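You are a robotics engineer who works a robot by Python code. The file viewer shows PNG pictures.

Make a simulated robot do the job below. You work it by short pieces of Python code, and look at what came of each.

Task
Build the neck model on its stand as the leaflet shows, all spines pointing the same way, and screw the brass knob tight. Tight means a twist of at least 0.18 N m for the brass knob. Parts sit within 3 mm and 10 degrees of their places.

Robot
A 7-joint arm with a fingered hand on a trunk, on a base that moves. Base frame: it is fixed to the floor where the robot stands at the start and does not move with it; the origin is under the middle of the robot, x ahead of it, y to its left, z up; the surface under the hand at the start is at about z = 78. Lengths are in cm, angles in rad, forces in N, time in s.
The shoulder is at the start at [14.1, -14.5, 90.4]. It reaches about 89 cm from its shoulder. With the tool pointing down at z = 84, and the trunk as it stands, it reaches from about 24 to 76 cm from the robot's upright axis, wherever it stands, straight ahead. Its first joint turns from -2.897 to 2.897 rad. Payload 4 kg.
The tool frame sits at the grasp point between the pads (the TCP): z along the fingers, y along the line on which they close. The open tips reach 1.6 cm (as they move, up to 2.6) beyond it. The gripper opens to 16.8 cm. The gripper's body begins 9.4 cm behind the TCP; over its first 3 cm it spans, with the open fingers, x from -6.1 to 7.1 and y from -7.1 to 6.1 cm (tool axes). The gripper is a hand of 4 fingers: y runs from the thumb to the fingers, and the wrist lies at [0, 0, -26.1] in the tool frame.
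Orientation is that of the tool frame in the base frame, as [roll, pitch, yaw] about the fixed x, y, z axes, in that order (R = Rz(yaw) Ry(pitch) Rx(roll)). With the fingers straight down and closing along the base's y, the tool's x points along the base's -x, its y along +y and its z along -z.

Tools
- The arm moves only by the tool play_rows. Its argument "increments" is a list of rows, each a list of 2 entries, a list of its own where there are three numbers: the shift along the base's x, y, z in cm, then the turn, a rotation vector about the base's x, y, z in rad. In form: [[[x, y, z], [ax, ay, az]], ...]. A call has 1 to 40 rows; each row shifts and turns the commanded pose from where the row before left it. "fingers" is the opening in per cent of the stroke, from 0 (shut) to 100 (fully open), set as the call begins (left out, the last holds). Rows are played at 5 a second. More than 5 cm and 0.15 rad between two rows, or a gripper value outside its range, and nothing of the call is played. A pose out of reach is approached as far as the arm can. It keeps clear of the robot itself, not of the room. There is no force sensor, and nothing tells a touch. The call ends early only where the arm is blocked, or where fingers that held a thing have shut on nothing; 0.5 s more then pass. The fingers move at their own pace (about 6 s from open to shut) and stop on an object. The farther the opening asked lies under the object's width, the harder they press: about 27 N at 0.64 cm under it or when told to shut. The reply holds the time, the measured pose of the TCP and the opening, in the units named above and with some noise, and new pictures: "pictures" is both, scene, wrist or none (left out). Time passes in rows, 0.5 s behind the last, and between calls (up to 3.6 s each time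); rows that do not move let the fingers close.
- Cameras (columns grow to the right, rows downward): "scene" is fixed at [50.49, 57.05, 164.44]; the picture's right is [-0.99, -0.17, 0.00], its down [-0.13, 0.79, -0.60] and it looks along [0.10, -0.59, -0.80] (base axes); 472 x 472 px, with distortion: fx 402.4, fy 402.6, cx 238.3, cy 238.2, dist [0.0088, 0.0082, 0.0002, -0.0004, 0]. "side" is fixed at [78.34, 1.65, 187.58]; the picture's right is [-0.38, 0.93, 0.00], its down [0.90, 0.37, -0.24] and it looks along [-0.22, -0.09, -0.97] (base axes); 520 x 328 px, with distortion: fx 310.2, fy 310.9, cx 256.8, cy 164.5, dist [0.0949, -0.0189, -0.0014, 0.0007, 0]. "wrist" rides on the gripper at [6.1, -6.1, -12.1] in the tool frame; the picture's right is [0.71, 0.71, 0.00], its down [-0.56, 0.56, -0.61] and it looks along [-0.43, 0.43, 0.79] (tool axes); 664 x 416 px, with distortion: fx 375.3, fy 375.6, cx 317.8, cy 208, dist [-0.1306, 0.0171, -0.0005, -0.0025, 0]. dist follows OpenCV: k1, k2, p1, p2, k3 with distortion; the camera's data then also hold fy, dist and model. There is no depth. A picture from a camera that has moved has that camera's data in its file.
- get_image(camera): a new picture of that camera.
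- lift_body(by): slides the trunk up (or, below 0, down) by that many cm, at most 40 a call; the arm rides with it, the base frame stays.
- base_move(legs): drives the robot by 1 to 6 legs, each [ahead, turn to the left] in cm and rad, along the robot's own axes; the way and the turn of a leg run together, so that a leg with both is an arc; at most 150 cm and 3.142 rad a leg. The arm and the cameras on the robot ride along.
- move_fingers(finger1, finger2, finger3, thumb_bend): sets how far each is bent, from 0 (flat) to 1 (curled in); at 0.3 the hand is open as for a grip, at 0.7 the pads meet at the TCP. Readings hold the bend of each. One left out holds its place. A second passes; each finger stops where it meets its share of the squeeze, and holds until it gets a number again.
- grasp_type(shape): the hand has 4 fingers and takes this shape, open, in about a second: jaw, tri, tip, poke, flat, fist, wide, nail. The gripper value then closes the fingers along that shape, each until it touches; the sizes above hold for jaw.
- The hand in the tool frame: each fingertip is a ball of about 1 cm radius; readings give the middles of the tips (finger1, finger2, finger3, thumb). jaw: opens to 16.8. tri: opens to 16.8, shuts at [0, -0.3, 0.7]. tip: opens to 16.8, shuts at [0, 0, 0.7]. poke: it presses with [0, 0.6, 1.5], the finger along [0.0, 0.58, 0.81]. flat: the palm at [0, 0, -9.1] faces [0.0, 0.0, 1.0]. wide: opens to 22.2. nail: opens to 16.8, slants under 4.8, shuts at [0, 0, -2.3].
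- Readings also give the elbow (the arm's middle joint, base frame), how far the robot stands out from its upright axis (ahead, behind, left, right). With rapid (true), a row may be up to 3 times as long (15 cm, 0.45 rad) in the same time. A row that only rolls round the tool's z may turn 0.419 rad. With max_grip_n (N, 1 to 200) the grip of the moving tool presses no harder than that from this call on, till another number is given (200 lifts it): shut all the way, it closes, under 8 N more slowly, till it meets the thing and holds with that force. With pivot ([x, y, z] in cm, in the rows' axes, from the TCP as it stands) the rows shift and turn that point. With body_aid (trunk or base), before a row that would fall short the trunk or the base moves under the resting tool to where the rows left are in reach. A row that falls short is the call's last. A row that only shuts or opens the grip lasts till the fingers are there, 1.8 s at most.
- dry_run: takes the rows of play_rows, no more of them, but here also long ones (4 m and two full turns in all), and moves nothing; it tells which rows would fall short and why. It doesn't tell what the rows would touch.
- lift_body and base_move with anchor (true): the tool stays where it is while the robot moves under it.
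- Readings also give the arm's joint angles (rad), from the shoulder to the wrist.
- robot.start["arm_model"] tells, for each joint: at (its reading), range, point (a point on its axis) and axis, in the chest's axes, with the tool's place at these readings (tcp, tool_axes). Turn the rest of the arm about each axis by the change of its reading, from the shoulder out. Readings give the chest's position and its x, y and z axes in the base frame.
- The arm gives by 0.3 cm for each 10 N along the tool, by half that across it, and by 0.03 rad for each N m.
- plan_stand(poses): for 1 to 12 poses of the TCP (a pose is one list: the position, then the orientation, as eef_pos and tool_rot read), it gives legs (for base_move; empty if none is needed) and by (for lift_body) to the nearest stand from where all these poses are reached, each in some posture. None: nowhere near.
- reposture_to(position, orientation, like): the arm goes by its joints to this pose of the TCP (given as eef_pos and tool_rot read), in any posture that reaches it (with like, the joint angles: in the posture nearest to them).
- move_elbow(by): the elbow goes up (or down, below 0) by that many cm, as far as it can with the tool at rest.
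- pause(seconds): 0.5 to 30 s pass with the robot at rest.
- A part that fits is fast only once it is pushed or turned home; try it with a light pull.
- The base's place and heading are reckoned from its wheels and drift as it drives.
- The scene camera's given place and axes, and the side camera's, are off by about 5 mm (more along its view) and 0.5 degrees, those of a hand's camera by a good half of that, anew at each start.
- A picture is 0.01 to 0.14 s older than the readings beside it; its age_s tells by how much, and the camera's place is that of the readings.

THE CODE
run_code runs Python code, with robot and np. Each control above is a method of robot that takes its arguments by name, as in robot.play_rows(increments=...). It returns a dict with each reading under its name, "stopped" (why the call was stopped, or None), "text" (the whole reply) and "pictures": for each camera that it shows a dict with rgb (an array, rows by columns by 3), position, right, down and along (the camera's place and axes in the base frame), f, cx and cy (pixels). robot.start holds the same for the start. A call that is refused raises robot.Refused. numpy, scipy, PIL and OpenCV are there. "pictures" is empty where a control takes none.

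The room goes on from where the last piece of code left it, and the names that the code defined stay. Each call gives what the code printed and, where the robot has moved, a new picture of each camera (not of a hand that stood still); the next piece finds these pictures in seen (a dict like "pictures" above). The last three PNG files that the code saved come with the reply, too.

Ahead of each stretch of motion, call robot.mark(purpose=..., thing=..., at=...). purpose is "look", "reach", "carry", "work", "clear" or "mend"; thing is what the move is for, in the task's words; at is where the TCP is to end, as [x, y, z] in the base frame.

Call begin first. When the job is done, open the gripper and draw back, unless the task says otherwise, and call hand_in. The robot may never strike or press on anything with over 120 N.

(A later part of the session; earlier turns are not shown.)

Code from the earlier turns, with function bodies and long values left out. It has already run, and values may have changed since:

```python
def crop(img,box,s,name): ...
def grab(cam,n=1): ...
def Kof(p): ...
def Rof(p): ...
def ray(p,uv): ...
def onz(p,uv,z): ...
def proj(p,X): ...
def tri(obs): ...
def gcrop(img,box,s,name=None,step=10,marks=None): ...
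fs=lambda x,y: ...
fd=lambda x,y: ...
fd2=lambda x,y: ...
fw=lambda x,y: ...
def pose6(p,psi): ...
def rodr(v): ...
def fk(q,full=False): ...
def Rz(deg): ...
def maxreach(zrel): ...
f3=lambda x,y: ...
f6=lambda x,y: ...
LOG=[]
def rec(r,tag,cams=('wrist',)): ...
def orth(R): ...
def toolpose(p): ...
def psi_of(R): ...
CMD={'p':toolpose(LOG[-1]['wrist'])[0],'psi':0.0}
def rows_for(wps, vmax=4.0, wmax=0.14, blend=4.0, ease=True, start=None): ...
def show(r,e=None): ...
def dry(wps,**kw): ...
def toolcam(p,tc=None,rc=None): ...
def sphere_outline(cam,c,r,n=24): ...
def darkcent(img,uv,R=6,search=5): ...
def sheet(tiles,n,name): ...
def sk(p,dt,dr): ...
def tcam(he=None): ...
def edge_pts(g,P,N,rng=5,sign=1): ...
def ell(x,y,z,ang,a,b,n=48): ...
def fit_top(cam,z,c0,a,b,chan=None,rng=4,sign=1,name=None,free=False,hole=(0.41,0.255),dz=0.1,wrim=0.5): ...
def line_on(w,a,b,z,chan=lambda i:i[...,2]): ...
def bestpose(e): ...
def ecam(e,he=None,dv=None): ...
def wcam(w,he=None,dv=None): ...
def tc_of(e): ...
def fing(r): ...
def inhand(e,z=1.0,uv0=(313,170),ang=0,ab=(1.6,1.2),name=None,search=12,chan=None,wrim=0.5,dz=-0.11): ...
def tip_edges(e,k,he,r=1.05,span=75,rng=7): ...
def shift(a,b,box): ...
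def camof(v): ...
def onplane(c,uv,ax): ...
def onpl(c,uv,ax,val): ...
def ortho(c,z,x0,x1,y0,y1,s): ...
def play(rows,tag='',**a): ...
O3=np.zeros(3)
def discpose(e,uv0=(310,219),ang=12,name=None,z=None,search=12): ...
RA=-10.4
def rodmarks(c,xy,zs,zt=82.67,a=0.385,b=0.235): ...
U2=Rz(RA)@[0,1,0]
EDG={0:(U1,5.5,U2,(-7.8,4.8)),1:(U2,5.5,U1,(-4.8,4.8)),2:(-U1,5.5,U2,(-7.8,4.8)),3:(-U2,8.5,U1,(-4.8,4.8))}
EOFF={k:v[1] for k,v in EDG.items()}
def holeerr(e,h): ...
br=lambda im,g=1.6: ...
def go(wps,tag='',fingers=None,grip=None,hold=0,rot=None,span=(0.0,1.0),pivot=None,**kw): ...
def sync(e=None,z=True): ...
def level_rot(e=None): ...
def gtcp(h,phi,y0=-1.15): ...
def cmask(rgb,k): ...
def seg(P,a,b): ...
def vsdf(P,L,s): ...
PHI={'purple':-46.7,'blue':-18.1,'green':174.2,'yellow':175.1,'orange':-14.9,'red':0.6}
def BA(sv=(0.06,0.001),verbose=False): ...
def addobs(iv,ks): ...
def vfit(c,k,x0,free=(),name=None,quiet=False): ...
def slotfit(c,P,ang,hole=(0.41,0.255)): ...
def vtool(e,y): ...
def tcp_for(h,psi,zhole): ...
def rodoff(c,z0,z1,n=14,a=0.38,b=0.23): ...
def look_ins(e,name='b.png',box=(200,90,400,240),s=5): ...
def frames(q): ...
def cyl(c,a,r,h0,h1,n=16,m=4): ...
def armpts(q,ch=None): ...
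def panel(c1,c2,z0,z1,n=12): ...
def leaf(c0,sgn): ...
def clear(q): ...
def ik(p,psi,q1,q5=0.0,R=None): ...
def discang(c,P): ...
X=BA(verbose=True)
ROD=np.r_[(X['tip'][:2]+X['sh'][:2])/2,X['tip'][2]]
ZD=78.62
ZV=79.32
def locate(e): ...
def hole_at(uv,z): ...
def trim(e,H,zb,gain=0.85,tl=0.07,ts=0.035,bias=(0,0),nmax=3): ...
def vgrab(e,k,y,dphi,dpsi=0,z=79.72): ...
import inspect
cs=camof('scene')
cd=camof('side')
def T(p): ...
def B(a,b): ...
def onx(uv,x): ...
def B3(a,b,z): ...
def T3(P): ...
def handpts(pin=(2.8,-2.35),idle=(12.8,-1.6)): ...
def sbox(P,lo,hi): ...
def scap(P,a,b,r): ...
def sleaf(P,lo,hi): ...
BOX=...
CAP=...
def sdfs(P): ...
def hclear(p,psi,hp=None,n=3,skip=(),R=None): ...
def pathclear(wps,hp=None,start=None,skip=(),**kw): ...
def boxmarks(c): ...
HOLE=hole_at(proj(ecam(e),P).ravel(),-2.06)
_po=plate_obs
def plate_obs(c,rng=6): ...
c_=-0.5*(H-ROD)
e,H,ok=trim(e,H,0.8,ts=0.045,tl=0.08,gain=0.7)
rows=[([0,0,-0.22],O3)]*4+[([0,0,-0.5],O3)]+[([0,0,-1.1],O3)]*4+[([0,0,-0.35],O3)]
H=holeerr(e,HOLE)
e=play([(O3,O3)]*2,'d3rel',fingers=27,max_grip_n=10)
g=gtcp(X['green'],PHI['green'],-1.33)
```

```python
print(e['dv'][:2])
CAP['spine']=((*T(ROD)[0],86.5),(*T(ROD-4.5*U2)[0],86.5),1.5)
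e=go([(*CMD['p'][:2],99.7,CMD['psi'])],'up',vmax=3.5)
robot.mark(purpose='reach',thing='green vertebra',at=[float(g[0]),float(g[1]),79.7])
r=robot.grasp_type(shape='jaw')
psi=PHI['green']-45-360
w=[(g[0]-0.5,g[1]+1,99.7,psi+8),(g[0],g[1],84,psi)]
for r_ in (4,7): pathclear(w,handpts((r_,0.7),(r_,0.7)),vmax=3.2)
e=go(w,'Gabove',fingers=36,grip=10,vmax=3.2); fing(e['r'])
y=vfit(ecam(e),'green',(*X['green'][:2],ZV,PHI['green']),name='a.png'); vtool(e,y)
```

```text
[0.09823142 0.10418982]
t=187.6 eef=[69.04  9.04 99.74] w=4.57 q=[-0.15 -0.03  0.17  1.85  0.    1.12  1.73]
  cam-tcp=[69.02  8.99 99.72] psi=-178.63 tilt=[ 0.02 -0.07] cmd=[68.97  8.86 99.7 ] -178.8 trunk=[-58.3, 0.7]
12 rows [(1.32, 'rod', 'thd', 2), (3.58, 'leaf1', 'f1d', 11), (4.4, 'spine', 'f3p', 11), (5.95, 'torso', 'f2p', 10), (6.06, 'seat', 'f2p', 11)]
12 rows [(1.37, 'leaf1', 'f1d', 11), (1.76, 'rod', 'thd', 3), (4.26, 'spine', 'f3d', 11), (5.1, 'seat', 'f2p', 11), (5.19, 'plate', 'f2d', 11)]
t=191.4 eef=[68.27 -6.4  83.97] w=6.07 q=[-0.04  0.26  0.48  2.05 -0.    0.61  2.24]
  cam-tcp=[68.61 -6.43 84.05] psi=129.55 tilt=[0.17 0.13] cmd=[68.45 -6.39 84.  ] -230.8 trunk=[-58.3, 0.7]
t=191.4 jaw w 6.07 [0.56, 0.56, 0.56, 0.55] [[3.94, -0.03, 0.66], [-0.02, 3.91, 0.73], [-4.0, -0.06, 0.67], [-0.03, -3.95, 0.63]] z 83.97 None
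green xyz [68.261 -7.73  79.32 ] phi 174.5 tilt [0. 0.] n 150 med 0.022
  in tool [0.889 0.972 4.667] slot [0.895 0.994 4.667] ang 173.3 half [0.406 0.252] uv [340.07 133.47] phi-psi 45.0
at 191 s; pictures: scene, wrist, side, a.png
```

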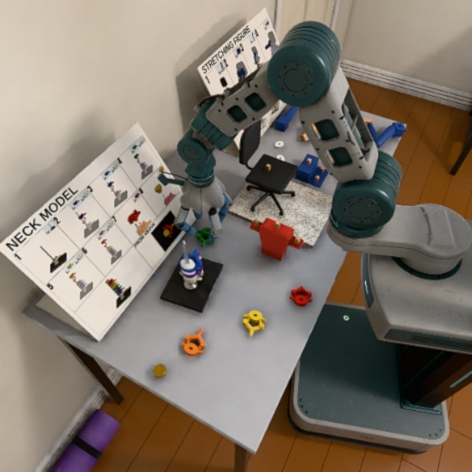

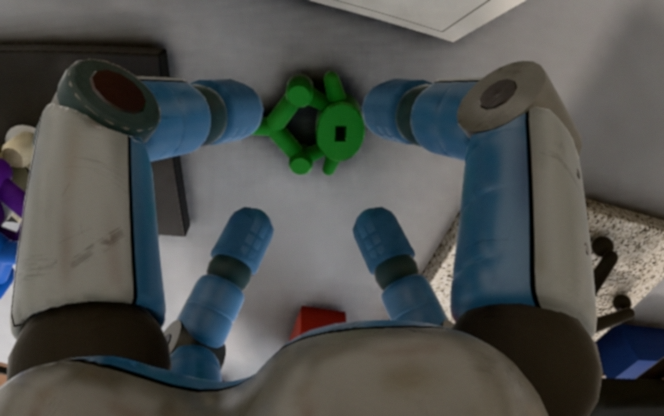

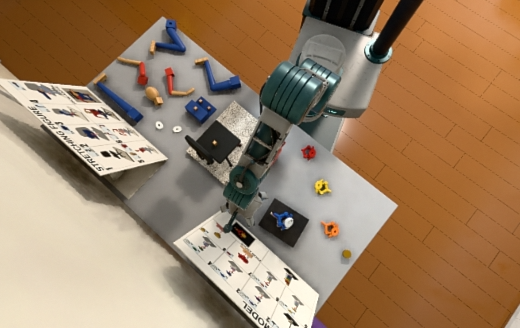

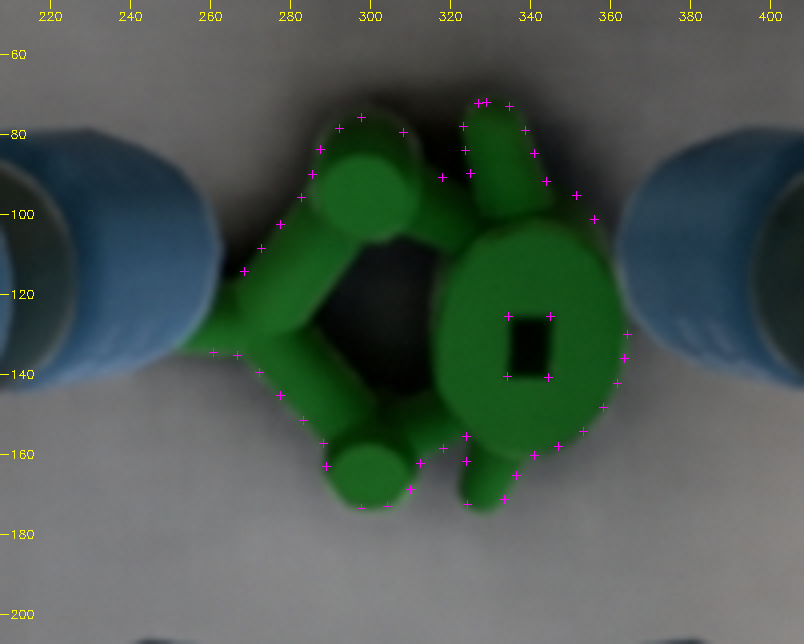

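```python
e,HOLE,y=vgrab(e,'green',y,45); print(HOLE)
```

```text
t=192.8 eef=[68.4  -6.31 79.89] w=6.04 q=[-0.05  0.26  0.61  2.04 -0.    0.49  2.25]
  cam-tcp=[68.45 -6.18 79.63] psi=129.65 tilt=[0.17 0.05] cmd=[68.39 -6.41 79.72] -230.5 trunk=[-58.3, 0.7]
t=192.8 jaw w 6.04 [0.56, 0.56, 0.56, 0.55] [[3.94, -0.03, 0.66], [-0.02, 3.91, 0.73], [-4.0, -0.06, 0.67], [-0.03, -3.95, 0.63]] z 79.89 None
green xyz [68.215 -7.699 79.32 ] phi 174.2 tilt [0. 0.] n 215 med 0.029
  in tool [1.005 1.076 0.404] slot [1.025 1.077 0.404] ang 173.4 half [0.404 0.258] uv [349.22 181.4 ] phi-psi 44.6
t=194.5 eef=[68.37 -6.32 79.88] w=4.21 q=[-0.05  0.26  0.61  2.04 -0.    0.49  2.25]
  cam-tcp=[68.42 -6.19 79.62] psi=129.65 tilt=[0.19 0.01] cmd=[68.39 -6.41 79.72] -230.5 trunk=[-58.3, 0.7]
t=194.5 jaw w 4.21 [0.6, 0.61, 0.61, 0.6] [[3.0, 0.03, 0.72], [0.0, 2.98, 0.58], [-2.88, 0.0, 0.58], [-0.01, -2.83, 0.66]] z 79.88 None
green xyz [68.183 -7.543 79.32 ] phi 175.0 tilt [0. 0.] n 124 med 0.025
  in tool [0.87  0.983 0.413] slot [0.915 0.975 0.414] ang 173.7 half [0.404 0.256] uv [345.45 181.39] phi-psi 45.4
t=195.6 eef=[68.34 -6.31 81.33] w=4.21 q=[-0.05  0.26  0.56  2.04 -0.    0.53  2.24]
  cam-tcp=[68.55 -6.45 81.24] psi=129.59 tilt=[0.2  0.14] cmd=[68.39 -6.41 81.3 ] -230.5 trunk=[-58.3, 0.7]
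t=195.6 jaw w 4.21 [0.6, 0.61, 0.61, 0.6] [[3.0, 0.03, 0.72], [0.0, 2.98, 0.58], [-2.88, 0.0, 0.58], [-0.01, -2.83, 0.66]] z 81.33 None
green xyz [68.266 -7.658 80.836] phi 175.2 tilt [0. 0.] n 125 med 0.022
  in tool [0.9   0.952 0.411] slot [0.916 0.975 0.411] ang 174.2 half [0.405 0.257] uv [345.46 181.42] phi-psi 45.6
[0.9156916  0.9746356  0.41058124]
at 196 s; pictures: scene, wrist, side, b.png
```

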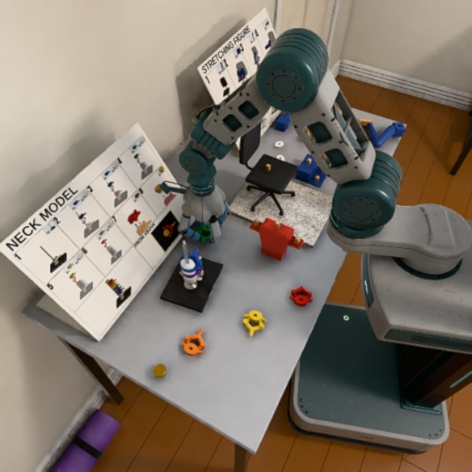

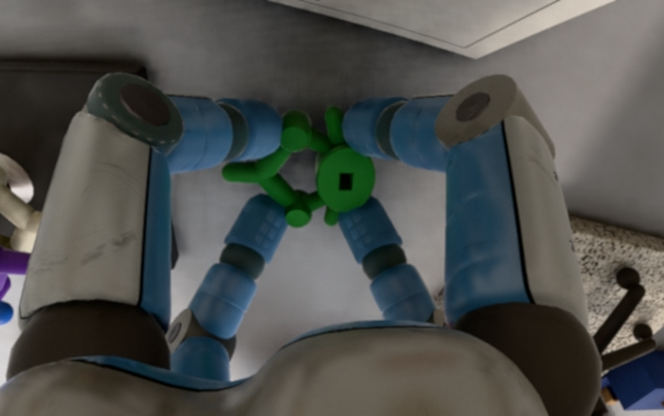

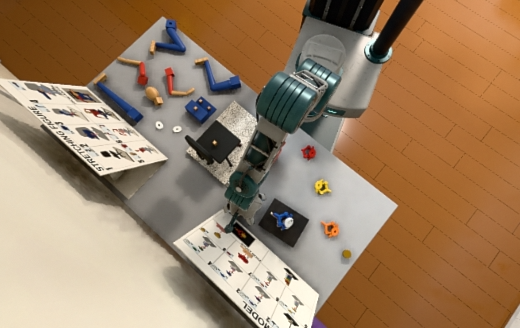

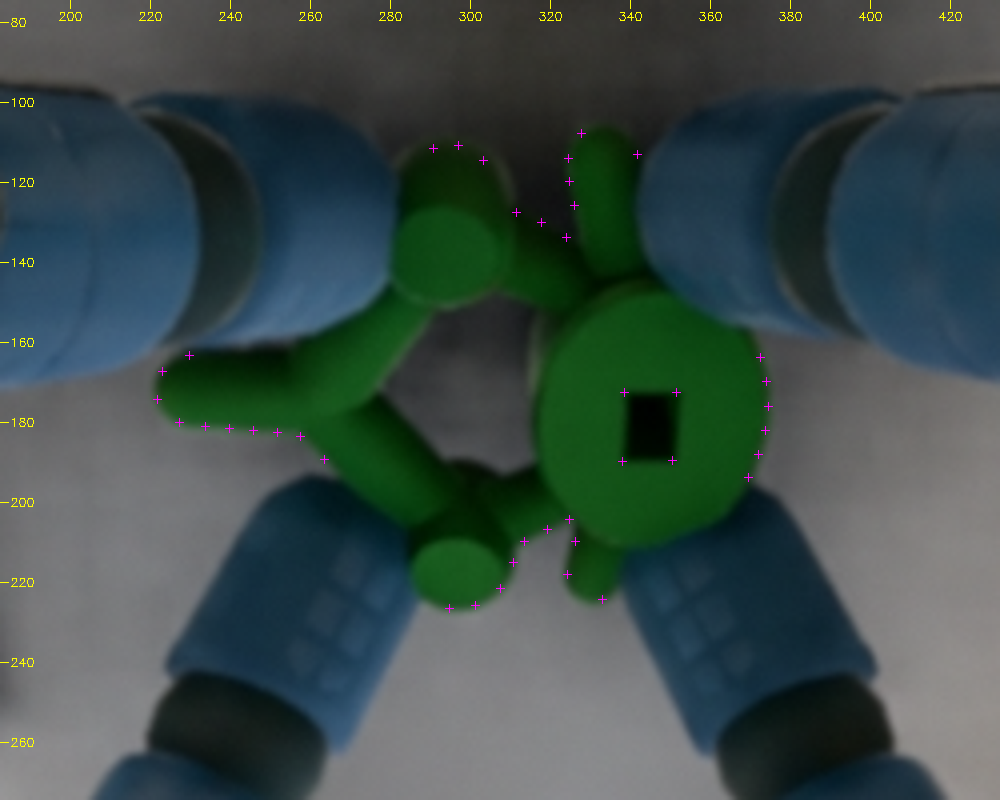

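```python
psi=RA-45.1; t=tcp_for(HOLE,psi,ROD[2]+3.0)
robot.mark(purpose='carry',thing='green vertebra',at=[float(t[0]),float(t[1]),90.6])
w=[(68.2,-5.5,90,-185),(68.4,-1.5,101.0,-120),(t[0],t[1],101.0,psi-5),(*t,psi)]
pathclear(w,handpts((2.9,.65),(2.9,.65)),vmax=3.2,blend=5)
e=go(w,'Ghover',vmax=3.2,blend=5,wmax=0.145); fing(e['r'])
p,R=bestpose(e); y=vfit(ecam(e),'green',(*(p+R@HOLE),RA)); h1=vtool(e,y)
H=holeerr(e,HOLE)
c=ecam(e,None,e['dv']); gcrop(br(e['wrist']['rgb'],1.4),(220,40,420,240),5,'b.png',marks=np.vstack([proj(c,ROD)[None] if proj(c,ROD).ndim==1 else proj(c,ROD),rodmarks(c,ROD[:2],91,88.2)]))
```

```text
24 rows [(2.23, 'rod', 'f2d', 23), (2.67, 'leaf1', 'f1p', 0), (3.8, 'spine', 'thp', 3), (3.93, 'torso', 'f3p', 4), (6.08, 'seat', 'f2p', 2)]
t=200.6 eef=[68.89  7.81 99.89] w=4.21 q=[ 0.14 -0.42  0.2   1.81 -0.    1.13 -0.31]
  cam-tcp=[68.9   7.73 99.74] psi=-55.67 tilt=[-0.09  0.07] cmd=[68.78  7.66 99.92] -55.5 trunk=[-58.3, 0.7]
t=200.6 jaw w 4.21 [0.61, 0.61, 0.61, 0.6] [[2.97, -0.03, 0.59], [0.0, 2.98, 0.58], [-2.88, 0.0, 0.58], [-0.01, -2.83, 0.66]] z 99.89 None
green xyz [69.114  9.008 99.427] phi -9.6 tilt [0. 0.] n 124 med 0.029
  in tool [0.913 0.892 0.411] slot [0.901 0.97  0.411] ang -11.4 half [0.407 0.261] uv [345.11 181.57] phi-psi 46.2
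hole [69.189  9.1   99.427] err long 0.100 short 0.158 dv [0.008 0.044] {1: 23, 3: 23}
at 201 s; pictures: scene, wrist, side, b.png
```

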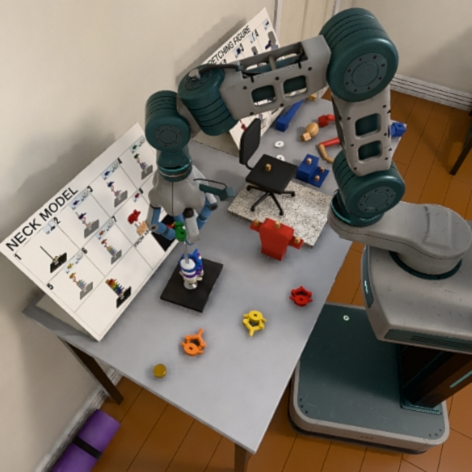

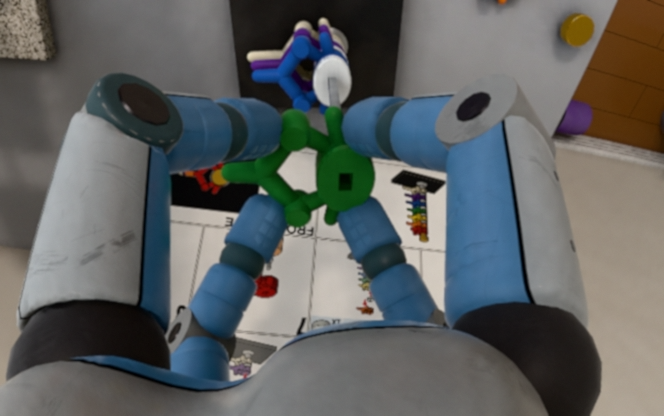

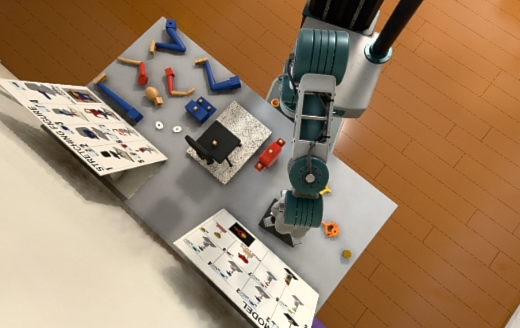

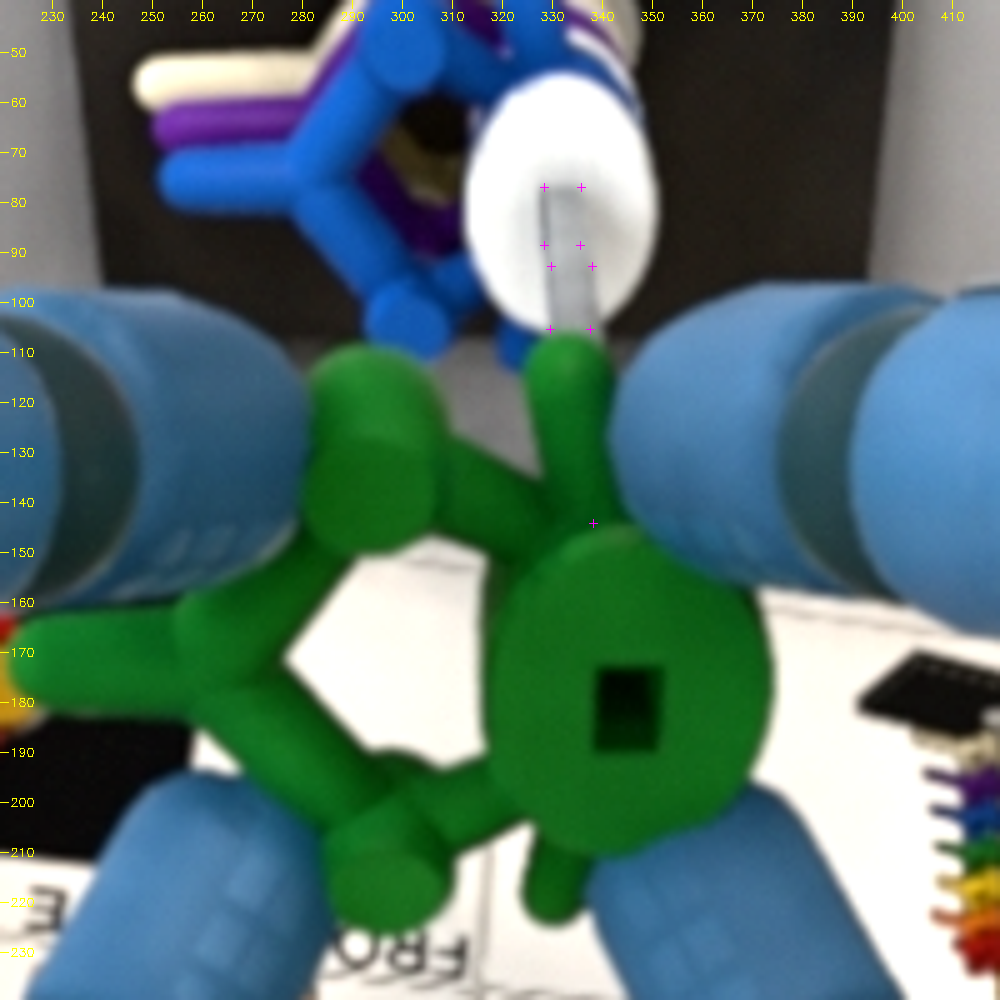

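```python
HOLE=(HOLE+h1)/2; c_=-0.7*(H-ROD)
e=play([([c_[0],c_[1],-0.6],O3),([0,0,-0.35],O3)],'Gnear'); H=holeerr(e,HOLE)
e,H,ok=trim(e,H,1.5,ts=0.045,tl=0.09,gain=0.7,bias=(0,0.015)); print(ok)
if ok:
    e=play([([0,0,-0.25],O3)]*5,'Gstud'); fing(e['r']); H=holeerr(e,HOLE)
    p,R=bestpose(e); y=vfit(ecam(e),'green',(*(p+R@HOLE),RA)); h1=vtool(e,y)
look_ins(e,box=(220,90,420,240))
```

```text
t=201.5 eef=[68.65  7.71 98.82] w=4.27 q=[ 0.14 -0.42  0.2   1.84 -0.    1.1  -0.31]
  cam-tcp=[68.69  7.67 98.93] psi=-55.84 tilt=[-0.02  0.08] cmd=[68.69  7.56 98.97] -55.5 trunk=[-58.3, 0.7]
hole [68.974  8.949 98.49 ] err long -0.084 short -0.030 dv [-0.005 -0.027] {1: 23, 3: 23}
True
t=203.0 eef=[68.8   7.75 97.75] w=4.23 q=[ 0.14 -0.42  0.22  1.86 -0.    1.06 -0.31]
  cam-tcp=[68.85  7.85 97.56] psi=-55.93 tilt=[-0.09  0.18] cmd=[68.69  7.56 97.72] -55.5 trunk=[-58.3, 0.7]
t=203.0 jaw w 4.23 [0.61, 0.61, 0.61, 0.6] [[2.99, -0.02, 0.59], [0.0, 2.98, 0.58], [-2.88, 0.0, 0.58], [-0.01, -2.83, 0.66]] z 97.75 None
hole [69.098  8.988 97.253] err long 0.031 short 0.031 dv [-0.013 -0.068] {1: 21, 3: 22}
green xyz [69.061  9.008 97.253] phi -10.0 tilt [0. 0.] n 124 med 0.018
  in tool [0.896 0.904 0.411] slot [0.89  0.985 0.411] ang -11.8 half [0.407 0.261] uv [345.16 181.97] phi-psi 45.9
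at 203 s; pictures: scene, wrist, side, b.png
```

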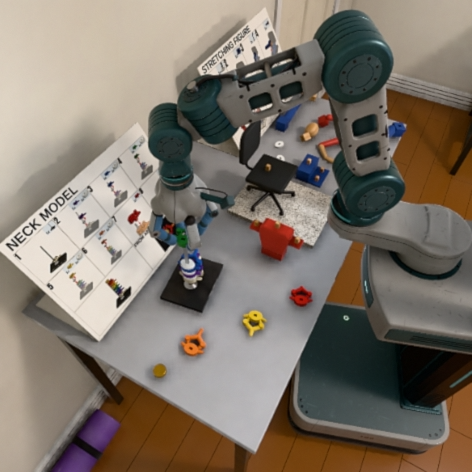

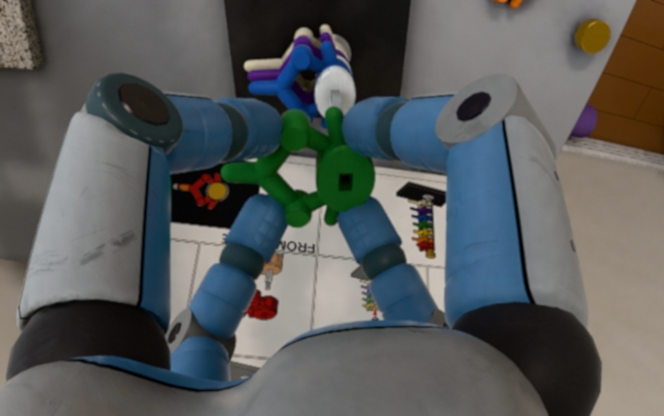

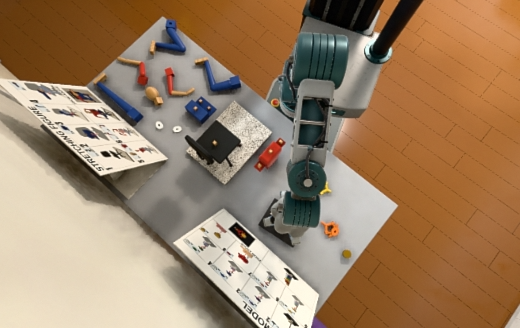

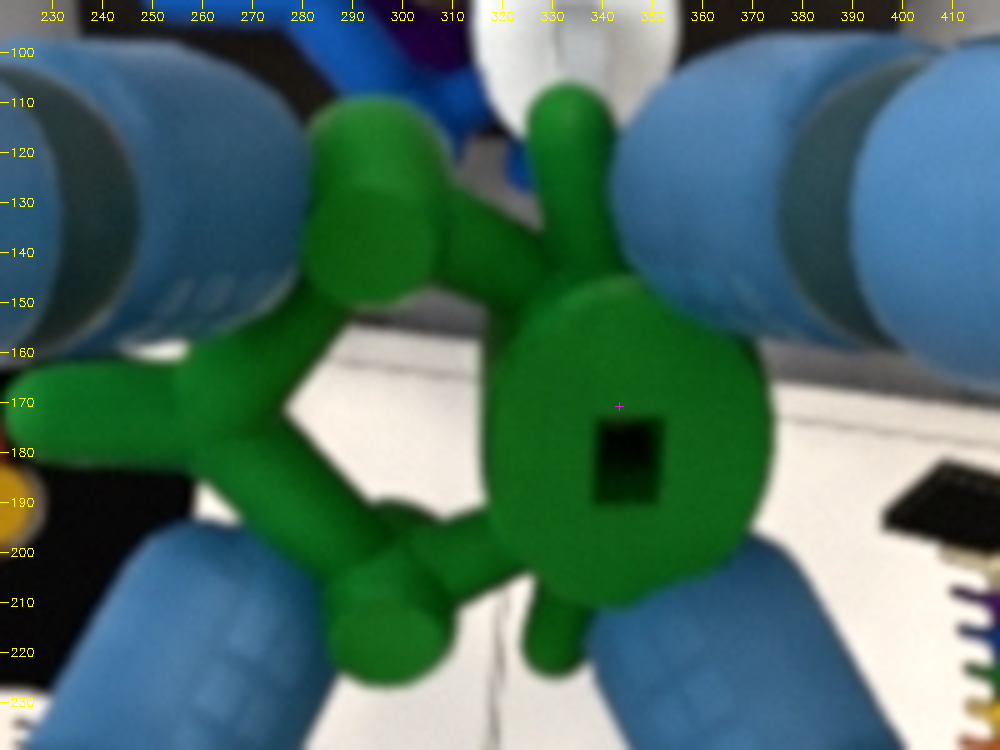

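```python
e=play([([0,0,-0.25],O3)]*5,'Gsh'); H=holeerr(e,HOLE)
p,R=bestpose(e); y=vfit(ecam(e),'green',(*(p+R@HOLE),RA)); dd=R.T@(y[:3]-p)-HOLE; print(dd,p[2]-CMD['p'][2])
if np.linalg.norm(dd)<0.15 and p[2]-CMD['p'][2]<0.2:
    e=go([(*CMD['p'][:2],90.5,CMD['psi'])],'Gslide',vmax=1.4); fing(e['r']); H=holeerr(e,HOLE)
    robot.mark(purpose='clear',thing='green vertebra',at=[float(CMD['p'][0]),float(CMD['p'][1]),99.7])
    e=play([(O3,O3)]*2,'Grel',fingers=36,max_grip_n=10); fing(e['r']); locate(e)
look_ins(e,box=(220,90,420,240))
```

```text
t=204.5 eef=[68.67  7.73 96.4 ] w=4.27 q=[ 0.14 -0.42  0.24  1.88 -0.    1.02 -0.31]
  cam-tcp=[68.75  7.62 96.31] psi=-55.95 tilt=[-0.09  0.07] cmd=[68.69  7.56 96.47] -55.5 trunk=[-58.3, 0.7]
hole [69.019  8.985 95.955] err long -0.046 short 0.014 dv [0.002 0.012] {1: 21, 3: 21}
green xyz [68.977  8.934 95.955] phi -9.8 tilt [0. 0.] n 119 med 0.023
[-0.00968145 -0.0550011   0.00001871] -0.1020439137312934
t=206.4 eef=[68.72  7.62 90.41] w=4.3 q=[ 0.15 -0.43  0.35  1.96 -0.    0.83 -0.31]
  cam-tcp=[68.73  7.63 90.38] psi=-55.89 tilt=[-0.07  0.1 ] cmd=[68.69  7.56 90.5 ] -55.5 trunk=[-58.3, 0.7]
t=206.4 jaw w 4.3 [0.61, 0.61, 0.61, 0.6] [[2.89, 0.06, 0.58], [0.0, 2.98, 0.58], [-2.88, 0.0, 0.58], [-0.01, -2.83, 0.66]] z 90.41 None
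hole [69.026  8.933 89.994] err long -0.029 short -0.037 dv [0.004 0.022] {1: 16, 3: 17}
t=207.8 eef=[68.71  7.63 90.42] w=5.94 q=[ 0.15 -0.43  0.35  1.96 -0.    0.83 -0.31]
  cam-tcp=[68.71  7.64 90.39] psi=-55.87 tilt=[-0.09  0.1 ] cmd=[68.69  7.56 90.5 ] -55.5 trunk=[-58.3, 0.7]
t=207.8 jaw w 5.94 [0.56, 0.56, 0.56, 0.56] [[3.98, -0.02, 0.75], [0.01, 4.03, 0.65], [-4.06, 0.05, 0.65], [-0.01, -3.9, 0.67]] z 90.42 None
at 208 s; pictures: scene, wrist, side, b.png
```

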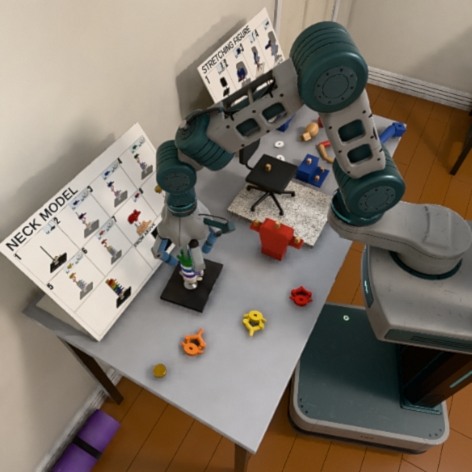

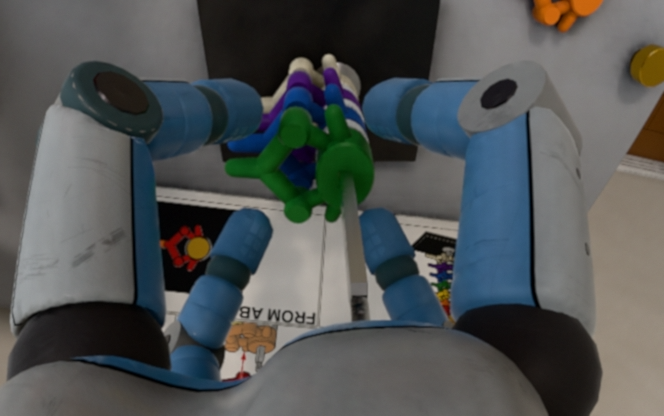

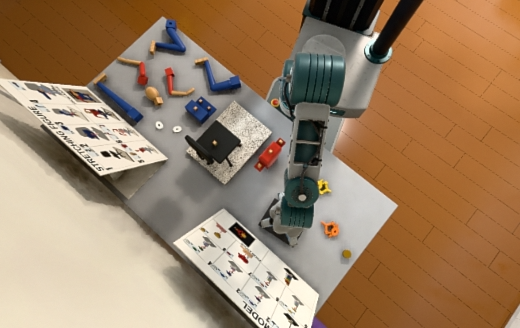

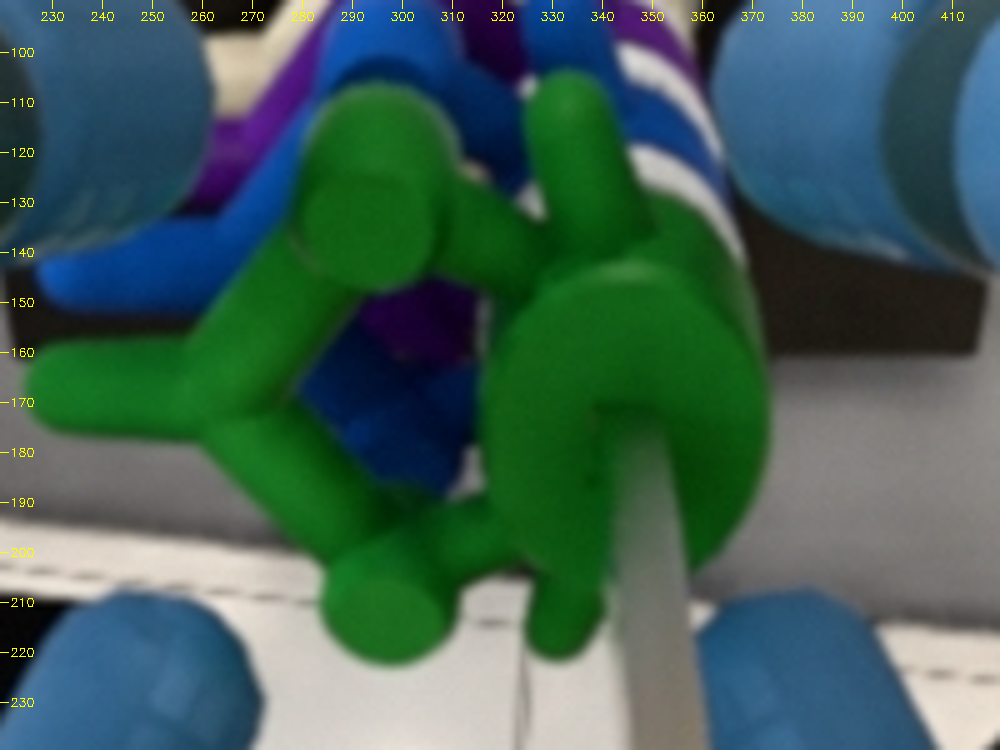

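```python
def avgimg(cam,n=6): return np.mean([robot.get_image(camera=cam)['pictures'][cam]['rgb'].astype(float) for _ in range(n)],0).astype(np.uint8)
sd_=avgimg('side')
gcrop(sd_,(115,60,225,160),10,'a.png',step=10)
gcrop(seen['scene']['rgb'] if False else cs['rgb'],(260,90,360,190),10,'b.png',step=10)
gcrop(br(LOG[67]['wrist']['rgb'],1.6),(400,150,664,416),4,'c.png',step=20)
```

```text
at 208 s; pictures: a.png, b.png, c.png
```

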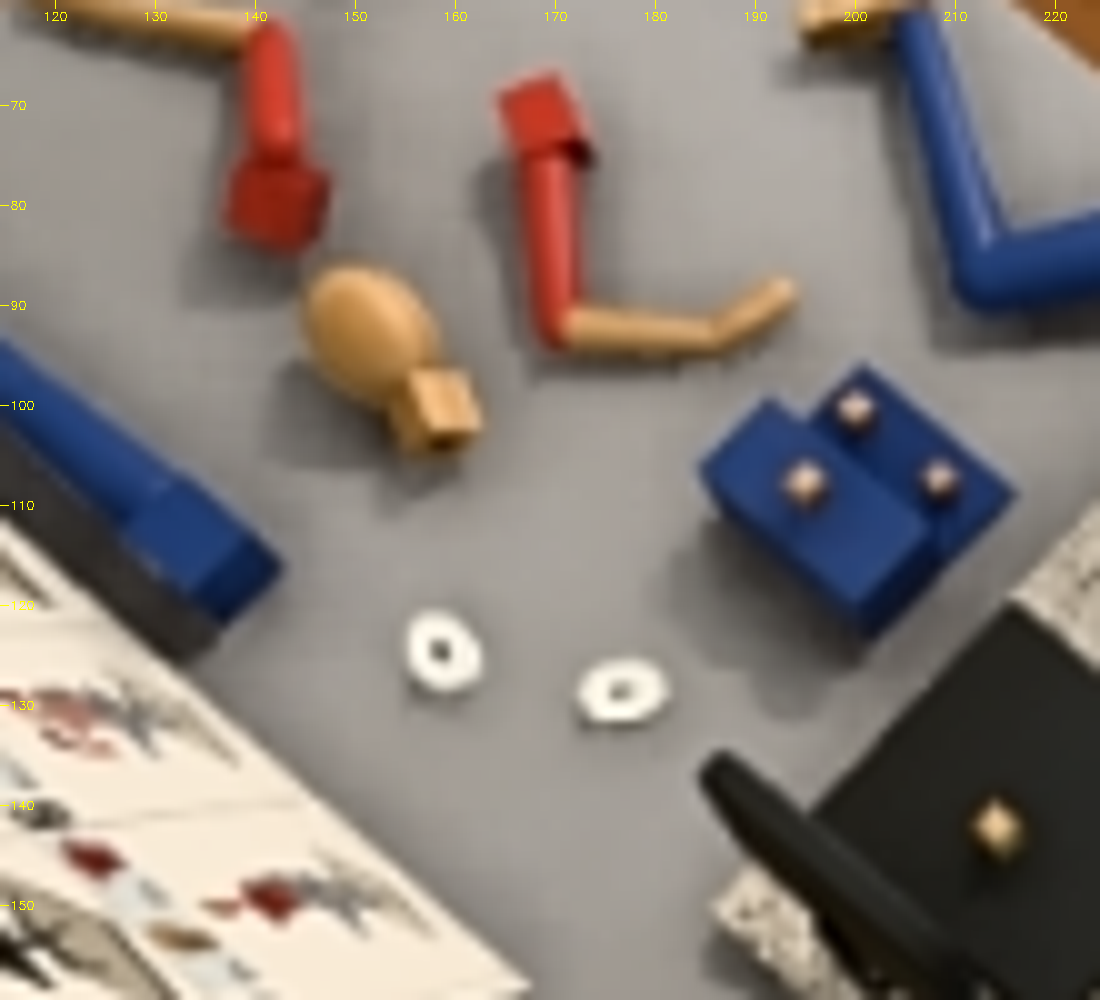

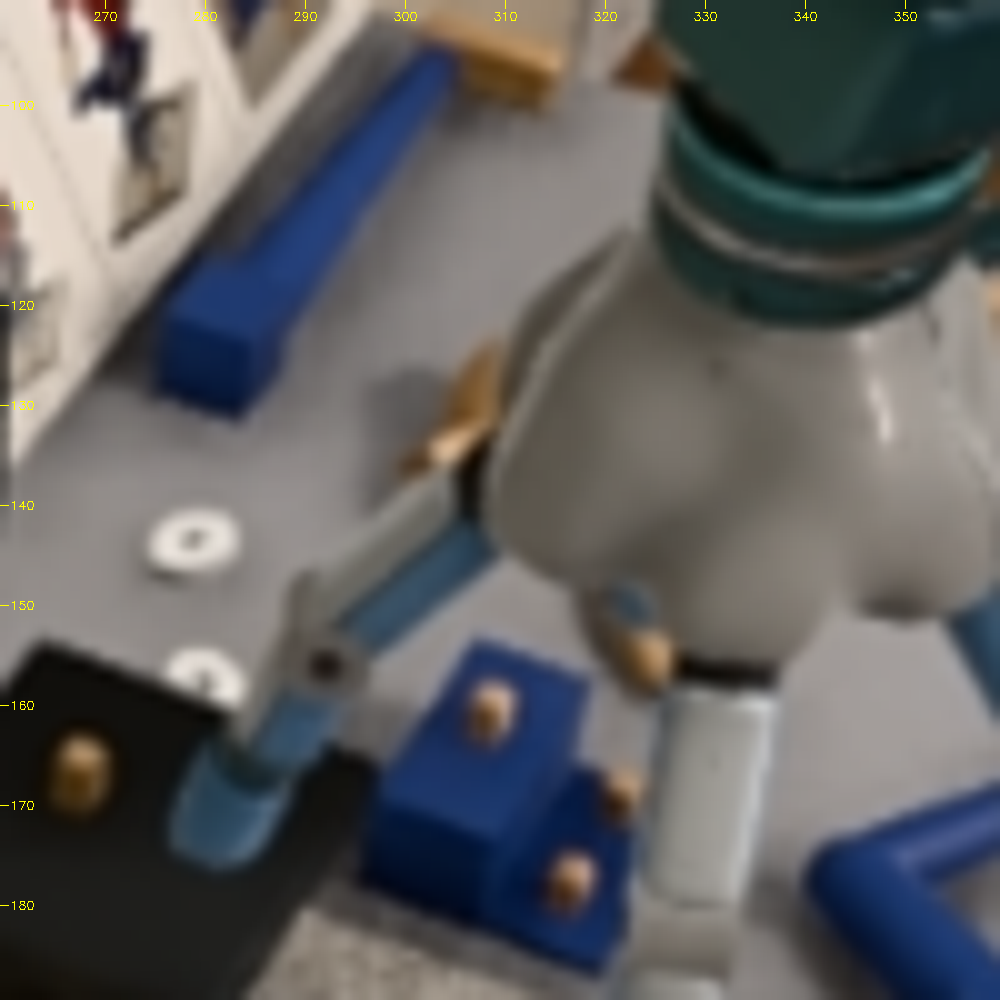

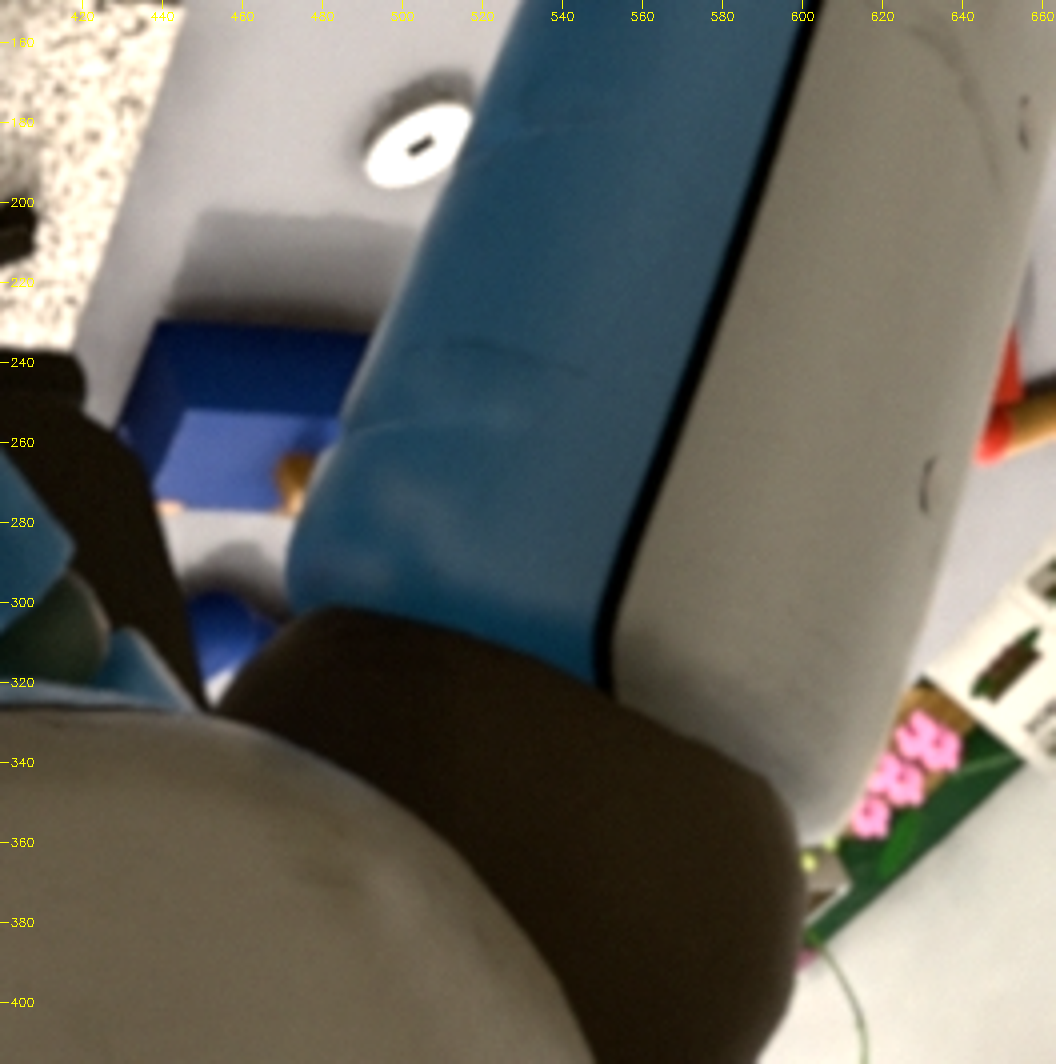

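```python
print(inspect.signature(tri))
def tri2(obs):
    A=np.zeros((3,3)); b=np.zeros(3)
    for c,uv in obs:
        d=ray(c,uv)[0]; d=d/np.linalg.norm(d); M=np.eye(3)-np.outer(d,d); A+=M; b+=M@c['position']
    return np.linalg.solve(A,b)
for nm,a,b in[('pelv far top',(184.3,106),(307.5,153.5)),('pelv far2',(191.5,99.3),(318.3,157.3)),('pelv near top',(200.3,119.7),(297.2,168.2)),('pelv near foot',(201.3,123.7),(295.5,177.5)),('peg',(195,107.3),(308.7,159.3)),('leg top near',(139,111.7),(284,124))]:
    print(nm,np.round(T3(tri2([(cd,a),(cs,b)])),2))
print('pelv foot w',T(onz(ecam(LOG[67]),[[439,229.5]],77.8)))
print('leg foot',T(onz(cd,[[143,116],[136.5,122]],77.8)),T(onz(cs,[[283.5,131.5],[275,128.7]],77.8)))
print('head c',T(onz(cd,[[151.5,92.7],[147,97],[156,88.5],[146.5,87],[153,104]],79.7)))
print('socket',T(onz(cd,[[158,101],[155,105.3],[162.6,102],[160.5,105]],79.3)))
print('elbow',T(onz(cd,[[170,92],[186,93],[193,88.5],[169.3,75]],78.7)))
print('other arm',T(onz(cd,[[142,80],[144,85]],79.3)))
BOX['pelvis']=((49.8,-23.0,77),(54.4,-14.9,82.6)); BOX['pelvis2']=((45.4,-23.0,77),(50,-14.9,80.3)); CAP['peg']=((52.2,-19,82),(52.2,-19,83.3),0.6)
BOX['legblock']=((66.9,-39.3,77),(70.5,-33.9,81.2)); CAP['arm2']=((58,-45,79.3),(58,-45,79.3),2.1)
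X['d4']=np.r_[51.76,-40.45,ZD]; X['d5']=np.r_[52.85,-47.2,ZD]
hpF=handpts(idle=(13.2,-2.2))
for k in('d4','d5'):
    print(k,T(X[k]))
    for rel in range(0,180,5):
        o=hclear(np.r_[X[k][:2],76.6],rel-199.2,hpF,n=3)
        if o[0][0]>-0.8: print(rel,o)
```

```text
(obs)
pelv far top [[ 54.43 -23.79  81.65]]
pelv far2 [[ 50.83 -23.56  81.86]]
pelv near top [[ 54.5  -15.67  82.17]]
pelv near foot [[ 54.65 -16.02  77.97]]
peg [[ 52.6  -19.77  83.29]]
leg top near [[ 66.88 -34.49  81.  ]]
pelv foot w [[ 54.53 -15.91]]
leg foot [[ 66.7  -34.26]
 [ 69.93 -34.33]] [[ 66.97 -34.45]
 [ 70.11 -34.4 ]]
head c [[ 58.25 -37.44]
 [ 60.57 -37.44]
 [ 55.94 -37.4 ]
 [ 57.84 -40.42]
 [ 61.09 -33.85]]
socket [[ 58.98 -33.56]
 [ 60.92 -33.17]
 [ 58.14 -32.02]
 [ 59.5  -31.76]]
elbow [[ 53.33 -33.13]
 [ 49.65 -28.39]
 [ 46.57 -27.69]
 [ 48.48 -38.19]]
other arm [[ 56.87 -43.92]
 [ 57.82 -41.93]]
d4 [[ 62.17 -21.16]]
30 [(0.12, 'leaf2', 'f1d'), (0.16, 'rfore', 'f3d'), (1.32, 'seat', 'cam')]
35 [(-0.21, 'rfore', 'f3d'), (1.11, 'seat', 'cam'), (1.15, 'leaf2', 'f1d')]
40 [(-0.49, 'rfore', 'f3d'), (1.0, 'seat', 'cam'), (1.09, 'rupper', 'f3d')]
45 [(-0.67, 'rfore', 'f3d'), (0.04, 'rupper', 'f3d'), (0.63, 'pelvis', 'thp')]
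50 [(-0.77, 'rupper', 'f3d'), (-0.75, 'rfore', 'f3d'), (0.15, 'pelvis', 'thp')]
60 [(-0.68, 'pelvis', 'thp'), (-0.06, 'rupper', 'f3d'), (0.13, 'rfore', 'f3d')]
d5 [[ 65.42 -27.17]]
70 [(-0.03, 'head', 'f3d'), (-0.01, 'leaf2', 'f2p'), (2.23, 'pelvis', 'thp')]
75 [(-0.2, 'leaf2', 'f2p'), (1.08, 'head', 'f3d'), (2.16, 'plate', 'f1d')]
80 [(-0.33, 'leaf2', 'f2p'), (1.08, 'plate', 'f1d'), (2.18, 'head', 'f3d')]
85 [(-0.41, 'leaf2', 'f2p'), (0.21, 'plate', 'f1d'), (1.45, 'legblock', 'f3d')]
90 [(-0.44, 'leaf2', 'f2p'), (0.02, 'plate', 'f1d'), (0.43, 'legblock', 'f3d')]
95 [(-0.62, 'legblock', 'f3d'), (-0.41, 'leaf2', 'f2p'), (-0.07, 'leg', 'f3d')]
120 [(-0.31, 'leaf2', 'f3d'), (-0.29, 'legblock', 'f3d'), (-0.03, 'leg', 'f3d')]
at 208 s; pictures: none, as the robot has not moved
```

```python
BOX['pelvis']=((50.5,-23.9,77),(54.65,-15.7,82.2)); BOX['pelvis2']=((45.8,-23.9,77),(50.6,-15.7,80.3)); CAP['peg']=((52.6,-19.8,82),(52.6,-19.8,83.0),0.6)
BOX['legblock']=((66.7,-39.3,77),(70.2,-34.2,81.2)); CAP['head']=((58.1,-38.2,79.9),(58.3,-36.8,79.9),2.25)
c=tcam(); print('hub at grip',onx((91,78),1.25))
hpF=handpts((2.36,-2.37),(13.2,-2.2))
for rel in(73,75,77,79): print(rel,hclear(np.r_[X['d5'][:2],76.6],rel-199.2,hpF,n=4))
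ps5=76-199.2
st=(*CMD['p'][:2],99.7,CMD['psi'])
w1=[(*B3(62,18,106.5),-65),(*B3(63.5,-22,106.5),ps5+5),(*B3(64.3,-27,97),ps5),(*B3(64.5,-27,84),ps5)]
for hp in (handpts(),handpts((9.3,0.7),(11.8,-0.6))): pathclear(w1,hp,start=st,skip=('rod',),vmax=4.5,blend=6)
dry([st]+w1+[(*X['d5'][:2],75.7,ps5)],vmax=12,wmax=0.4)
for p in (w1[1],w1[2],w1[-1],(*X['d5'][:2],76.5,ps5)):
    for q1 in(0.6,0.9,1.2):
        q,er=ik(np.array(p[:3]),p[3],q1); print(np.round(q,2),round(er,2),clear(q))
```

```text
hub at grip [ 1.25       -7.30063625 -4.92936792]
73 [(0.01, 'leaf2', 'f2p'), (0.49, 'head', 'f3d'), (2.01, 'pelvis', 'thp'), (2.62, 'plate', 'f1d')]
75 [(-0.05, 'leaf2', 'f2p'), (0.92, 'head', 'f3d'), (2.03, 'pelvis', 'thp'), (2.16, 'plate', 'f1d')]
77 [(-0.11, 'leaf2', 'f2p'), (1.36, 'head', 'f3d'), (1.72, 'plate', 'f1d'), (2.07, 'pelvis', 'thp')]
79 [(-0.16, 'leaf2', 'f2p'), (1.29, 'plate', 'f1d'), (1.79, 'head', 'f3d'), (2.15, 'pelvis', 'thp')]
19 rows [(2.84, 'back', 'f1d', 13), (3.38, 'head', 'f3d', 18), (4.3, 'leaf2', 'f2p', 18), (5.19, 'seat', 'f1d', 16), (5.86, 'legblock', 'f3d', 18)]
19 rows [(0.54, 'pelvis', 'thd', 18), (0.68, 'leaf2', 'f2d', 18), (2.56, 'head', 'f3d', 18), (2.86, 'back', 'f1d', 13), (4.05, 'peg', 'thd', 18)]
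every row is in reach
fingertips at the last pose, as now bent (base frame): [[55.1, -43.7, 75.0], [56.2, -49.3, 75.0], [50.7, -50.4, 75.0], [49.6, -44.9, 75.0]]
[ 0.6   0.39  0.24  1.51 -0.    1.38  0.  ] 0.0 {'chair': (22.4, 'neck'), 'leaf1': (41.4, 'neck'), 'leaf2': (26.9, 'neck')}
[ 0.9  -0.04  0.21  1.56 -0.    1.37  0.  ] 0.0 {'chair': (22.4, 'neck'), 'leaf1': (41.4, 'neck'), 'leaf2': (26.8, 'neck')}
[ 1.2  -0.46  0.26  1.5  -0.    1.39  0.  ] 0.0 {'chair': (22.4, 'neck'), 'leaf1': (41.4, 'neck'), 'leaf2': (26.8, 'neck')}
[ 0.6   0.47  0.46  1.54 -0.    1.14  0.  ] 0.0 {'chair': (18.5, 'neck'), 'leaf1': (41.8, 'neck'), 'leaf2': (20.9, 'neck')}
[ 0.9   0.06  0.41  1.61 -0.    1.12  0.  ] 0.0 {'chair': (18.5, 'neck'), 'leaf1': (41.8, 'neck'), 'leaf2': (21.0, 'neck')}
[ 1.2  -0.36  0.44  1.57 -0.    1.13  0.  ] 0.0 {'chair': (18.5, 'neck'), 'leaf1': (41.8, 'neck'), 'leaf2': (20.9, 'neck')}
[ 0.6   0.47  0.7   1.65 -0.    0.79  0.  ] 0.0 {'chair': (14.5, 'j5'), 'leaf1': (38.5, 'neck'), 'leaf2': (14.3, 'neck')}
[ 0.9   0.05  0.66  1.72 -0.    0.76  0.  ] 0.0 {'chair': (15.1, 'j6'), 'leaf1': (38.6, 'neck'), 'leaf2': (14.3, 'neck')}
[ 1.2  -0.36  0.69  1.68 -0.    0.78  0.  ] 0.0 {'chair': (15.2, 'j6'), 'leaf1': (38.5, 'neck'), 'leaf2': (14.2, 'neck')}
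[ 0.6   0.46  0.92  1.56 -0.    0.66  0.  ] 0.0 {'chair': (11.5, 'j5'), 'leaf1': (36.9, 'neck'), 'leaf2': (9.7, 'neck')}
[ 0.9   0.04  0.88  1.63 -0.    0.62  0.  ] 0.0 {'chair': (12.3, 'j5'), 'leaf1': (37.0, 'neck'), 'leaf2': (9.7, 'neck')}
[ 1.2  -0.37  0.91  1.59 -0.    0.65  0.  ] 0.0 {'chair': (13.1, 'j5'), 'leaf1': (37.0, 'neck'), 'leaf2': (9.7, 'neck')}
at 208 s; pictures: scene, wrist, side
```

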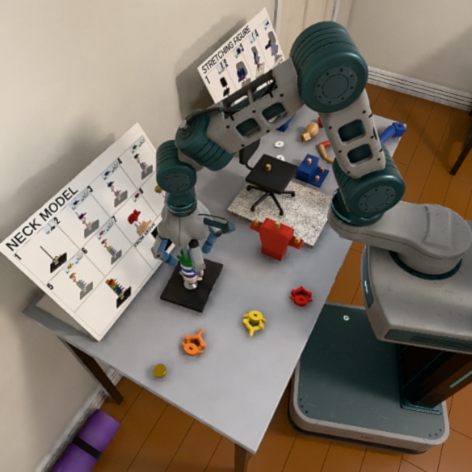

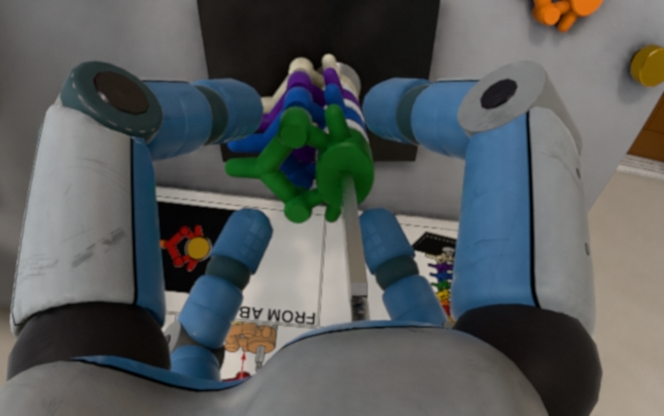

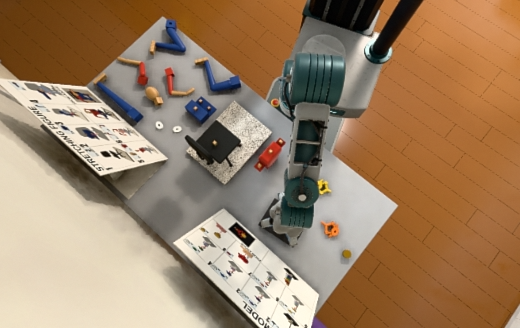

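```python
e=go([st],'up',vmax=3.5)
robot.mark(purpose='reach',thing='fourth disc',at=[52.85,-47.2,76.6])
r=robot.grasp_type(shape='nail')
e=go(w1,'d5above',fingers=18,grip=10,vmax=4.5,blend=6); fing(e['r']); print(clear(e['r']['joint angles']))
r=robot.move_fingers(finger1=0,finger3=0); e=rec(r,'flat'); fing(r)
c=ecam(e); P,f=discpose(e,proj(c,X['d5']).ravel(),54,z=ZD,name='a.png'); print(T(f[:2]),f[:3])
gcrop(br(e['wrist']['rgb'],1.2),(0,0,664,416),2,'b.png',step=50,marks=np.vstack([proj(c,[B3(72.3,s,77.8) for s in np.arange(-40,-15,1.)]),proj(c,[B3(66.7,-34.2,81.2),B3(66.7,-34.2,77.8),B3(58.2,-37.5,79.9)])]))
```

```text
t=209.2 eef=[68.57  7.63 99.63] w=5.97 q=[ 0.13 -0.41  0.19  1.83 -0.    1.12 -0.31]
  cam-tcp=[68.69  7.82 99.57] psi=-55.89 tilt=[0.04 0.18] cmd=[68.69  7.56 99.7 ] -55.5 trunk=[-58.3, 0.7]
t=214.4 eef=[ 51.96 -46.51  84.01] w=3.07 q=[ 0.9   0.06  0.66  1.73  0.    0.76 -0.37]
  cam-tcp=[ 51.93 -46.53  83.99] psi=-123.30 tilt=[ 0.08 -0.11] cmd=[ 52.   -46.71  84.  ] -123.2 trunk=[-58.3, 0.7]
t=214.4 nail w 3.07 [0.05, 0.7, 0.05, 0.45] [[12.39, 0.06, -1.19], [-0.01, 2.49, -2.42], [-12.46, -0.01, -1.3], [0.04, -2.41, -2.28]] z 84.01 None
{'chair': (15.0, 'j6'), 'leaf1': (38.5, 'neck'), 'leaf2': (14.4, 'neck')}
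t=215.7 fingers w 11.68 [0.0, 0.7, 0.0, 0.45] [[12.85, -0.07, -1.8], [-0.01, 2.49, -2.42], [-12.58, -0.07, -1.45], [0.04, -2.41, -2.28]] z 84.04 None
disc base [ 52.84 -47.25  78.58] ang 53.3 tool [-0.11  1.15  5.46] aspect 1.351 err 0.0023 uv [327.16 140.72]
[[ 65.41 -27.2 ]] [ 52.83080606 -47.22809222  53.31268451]
at 216 s; pictures: scene, wrist, side, a.png, b.png
```

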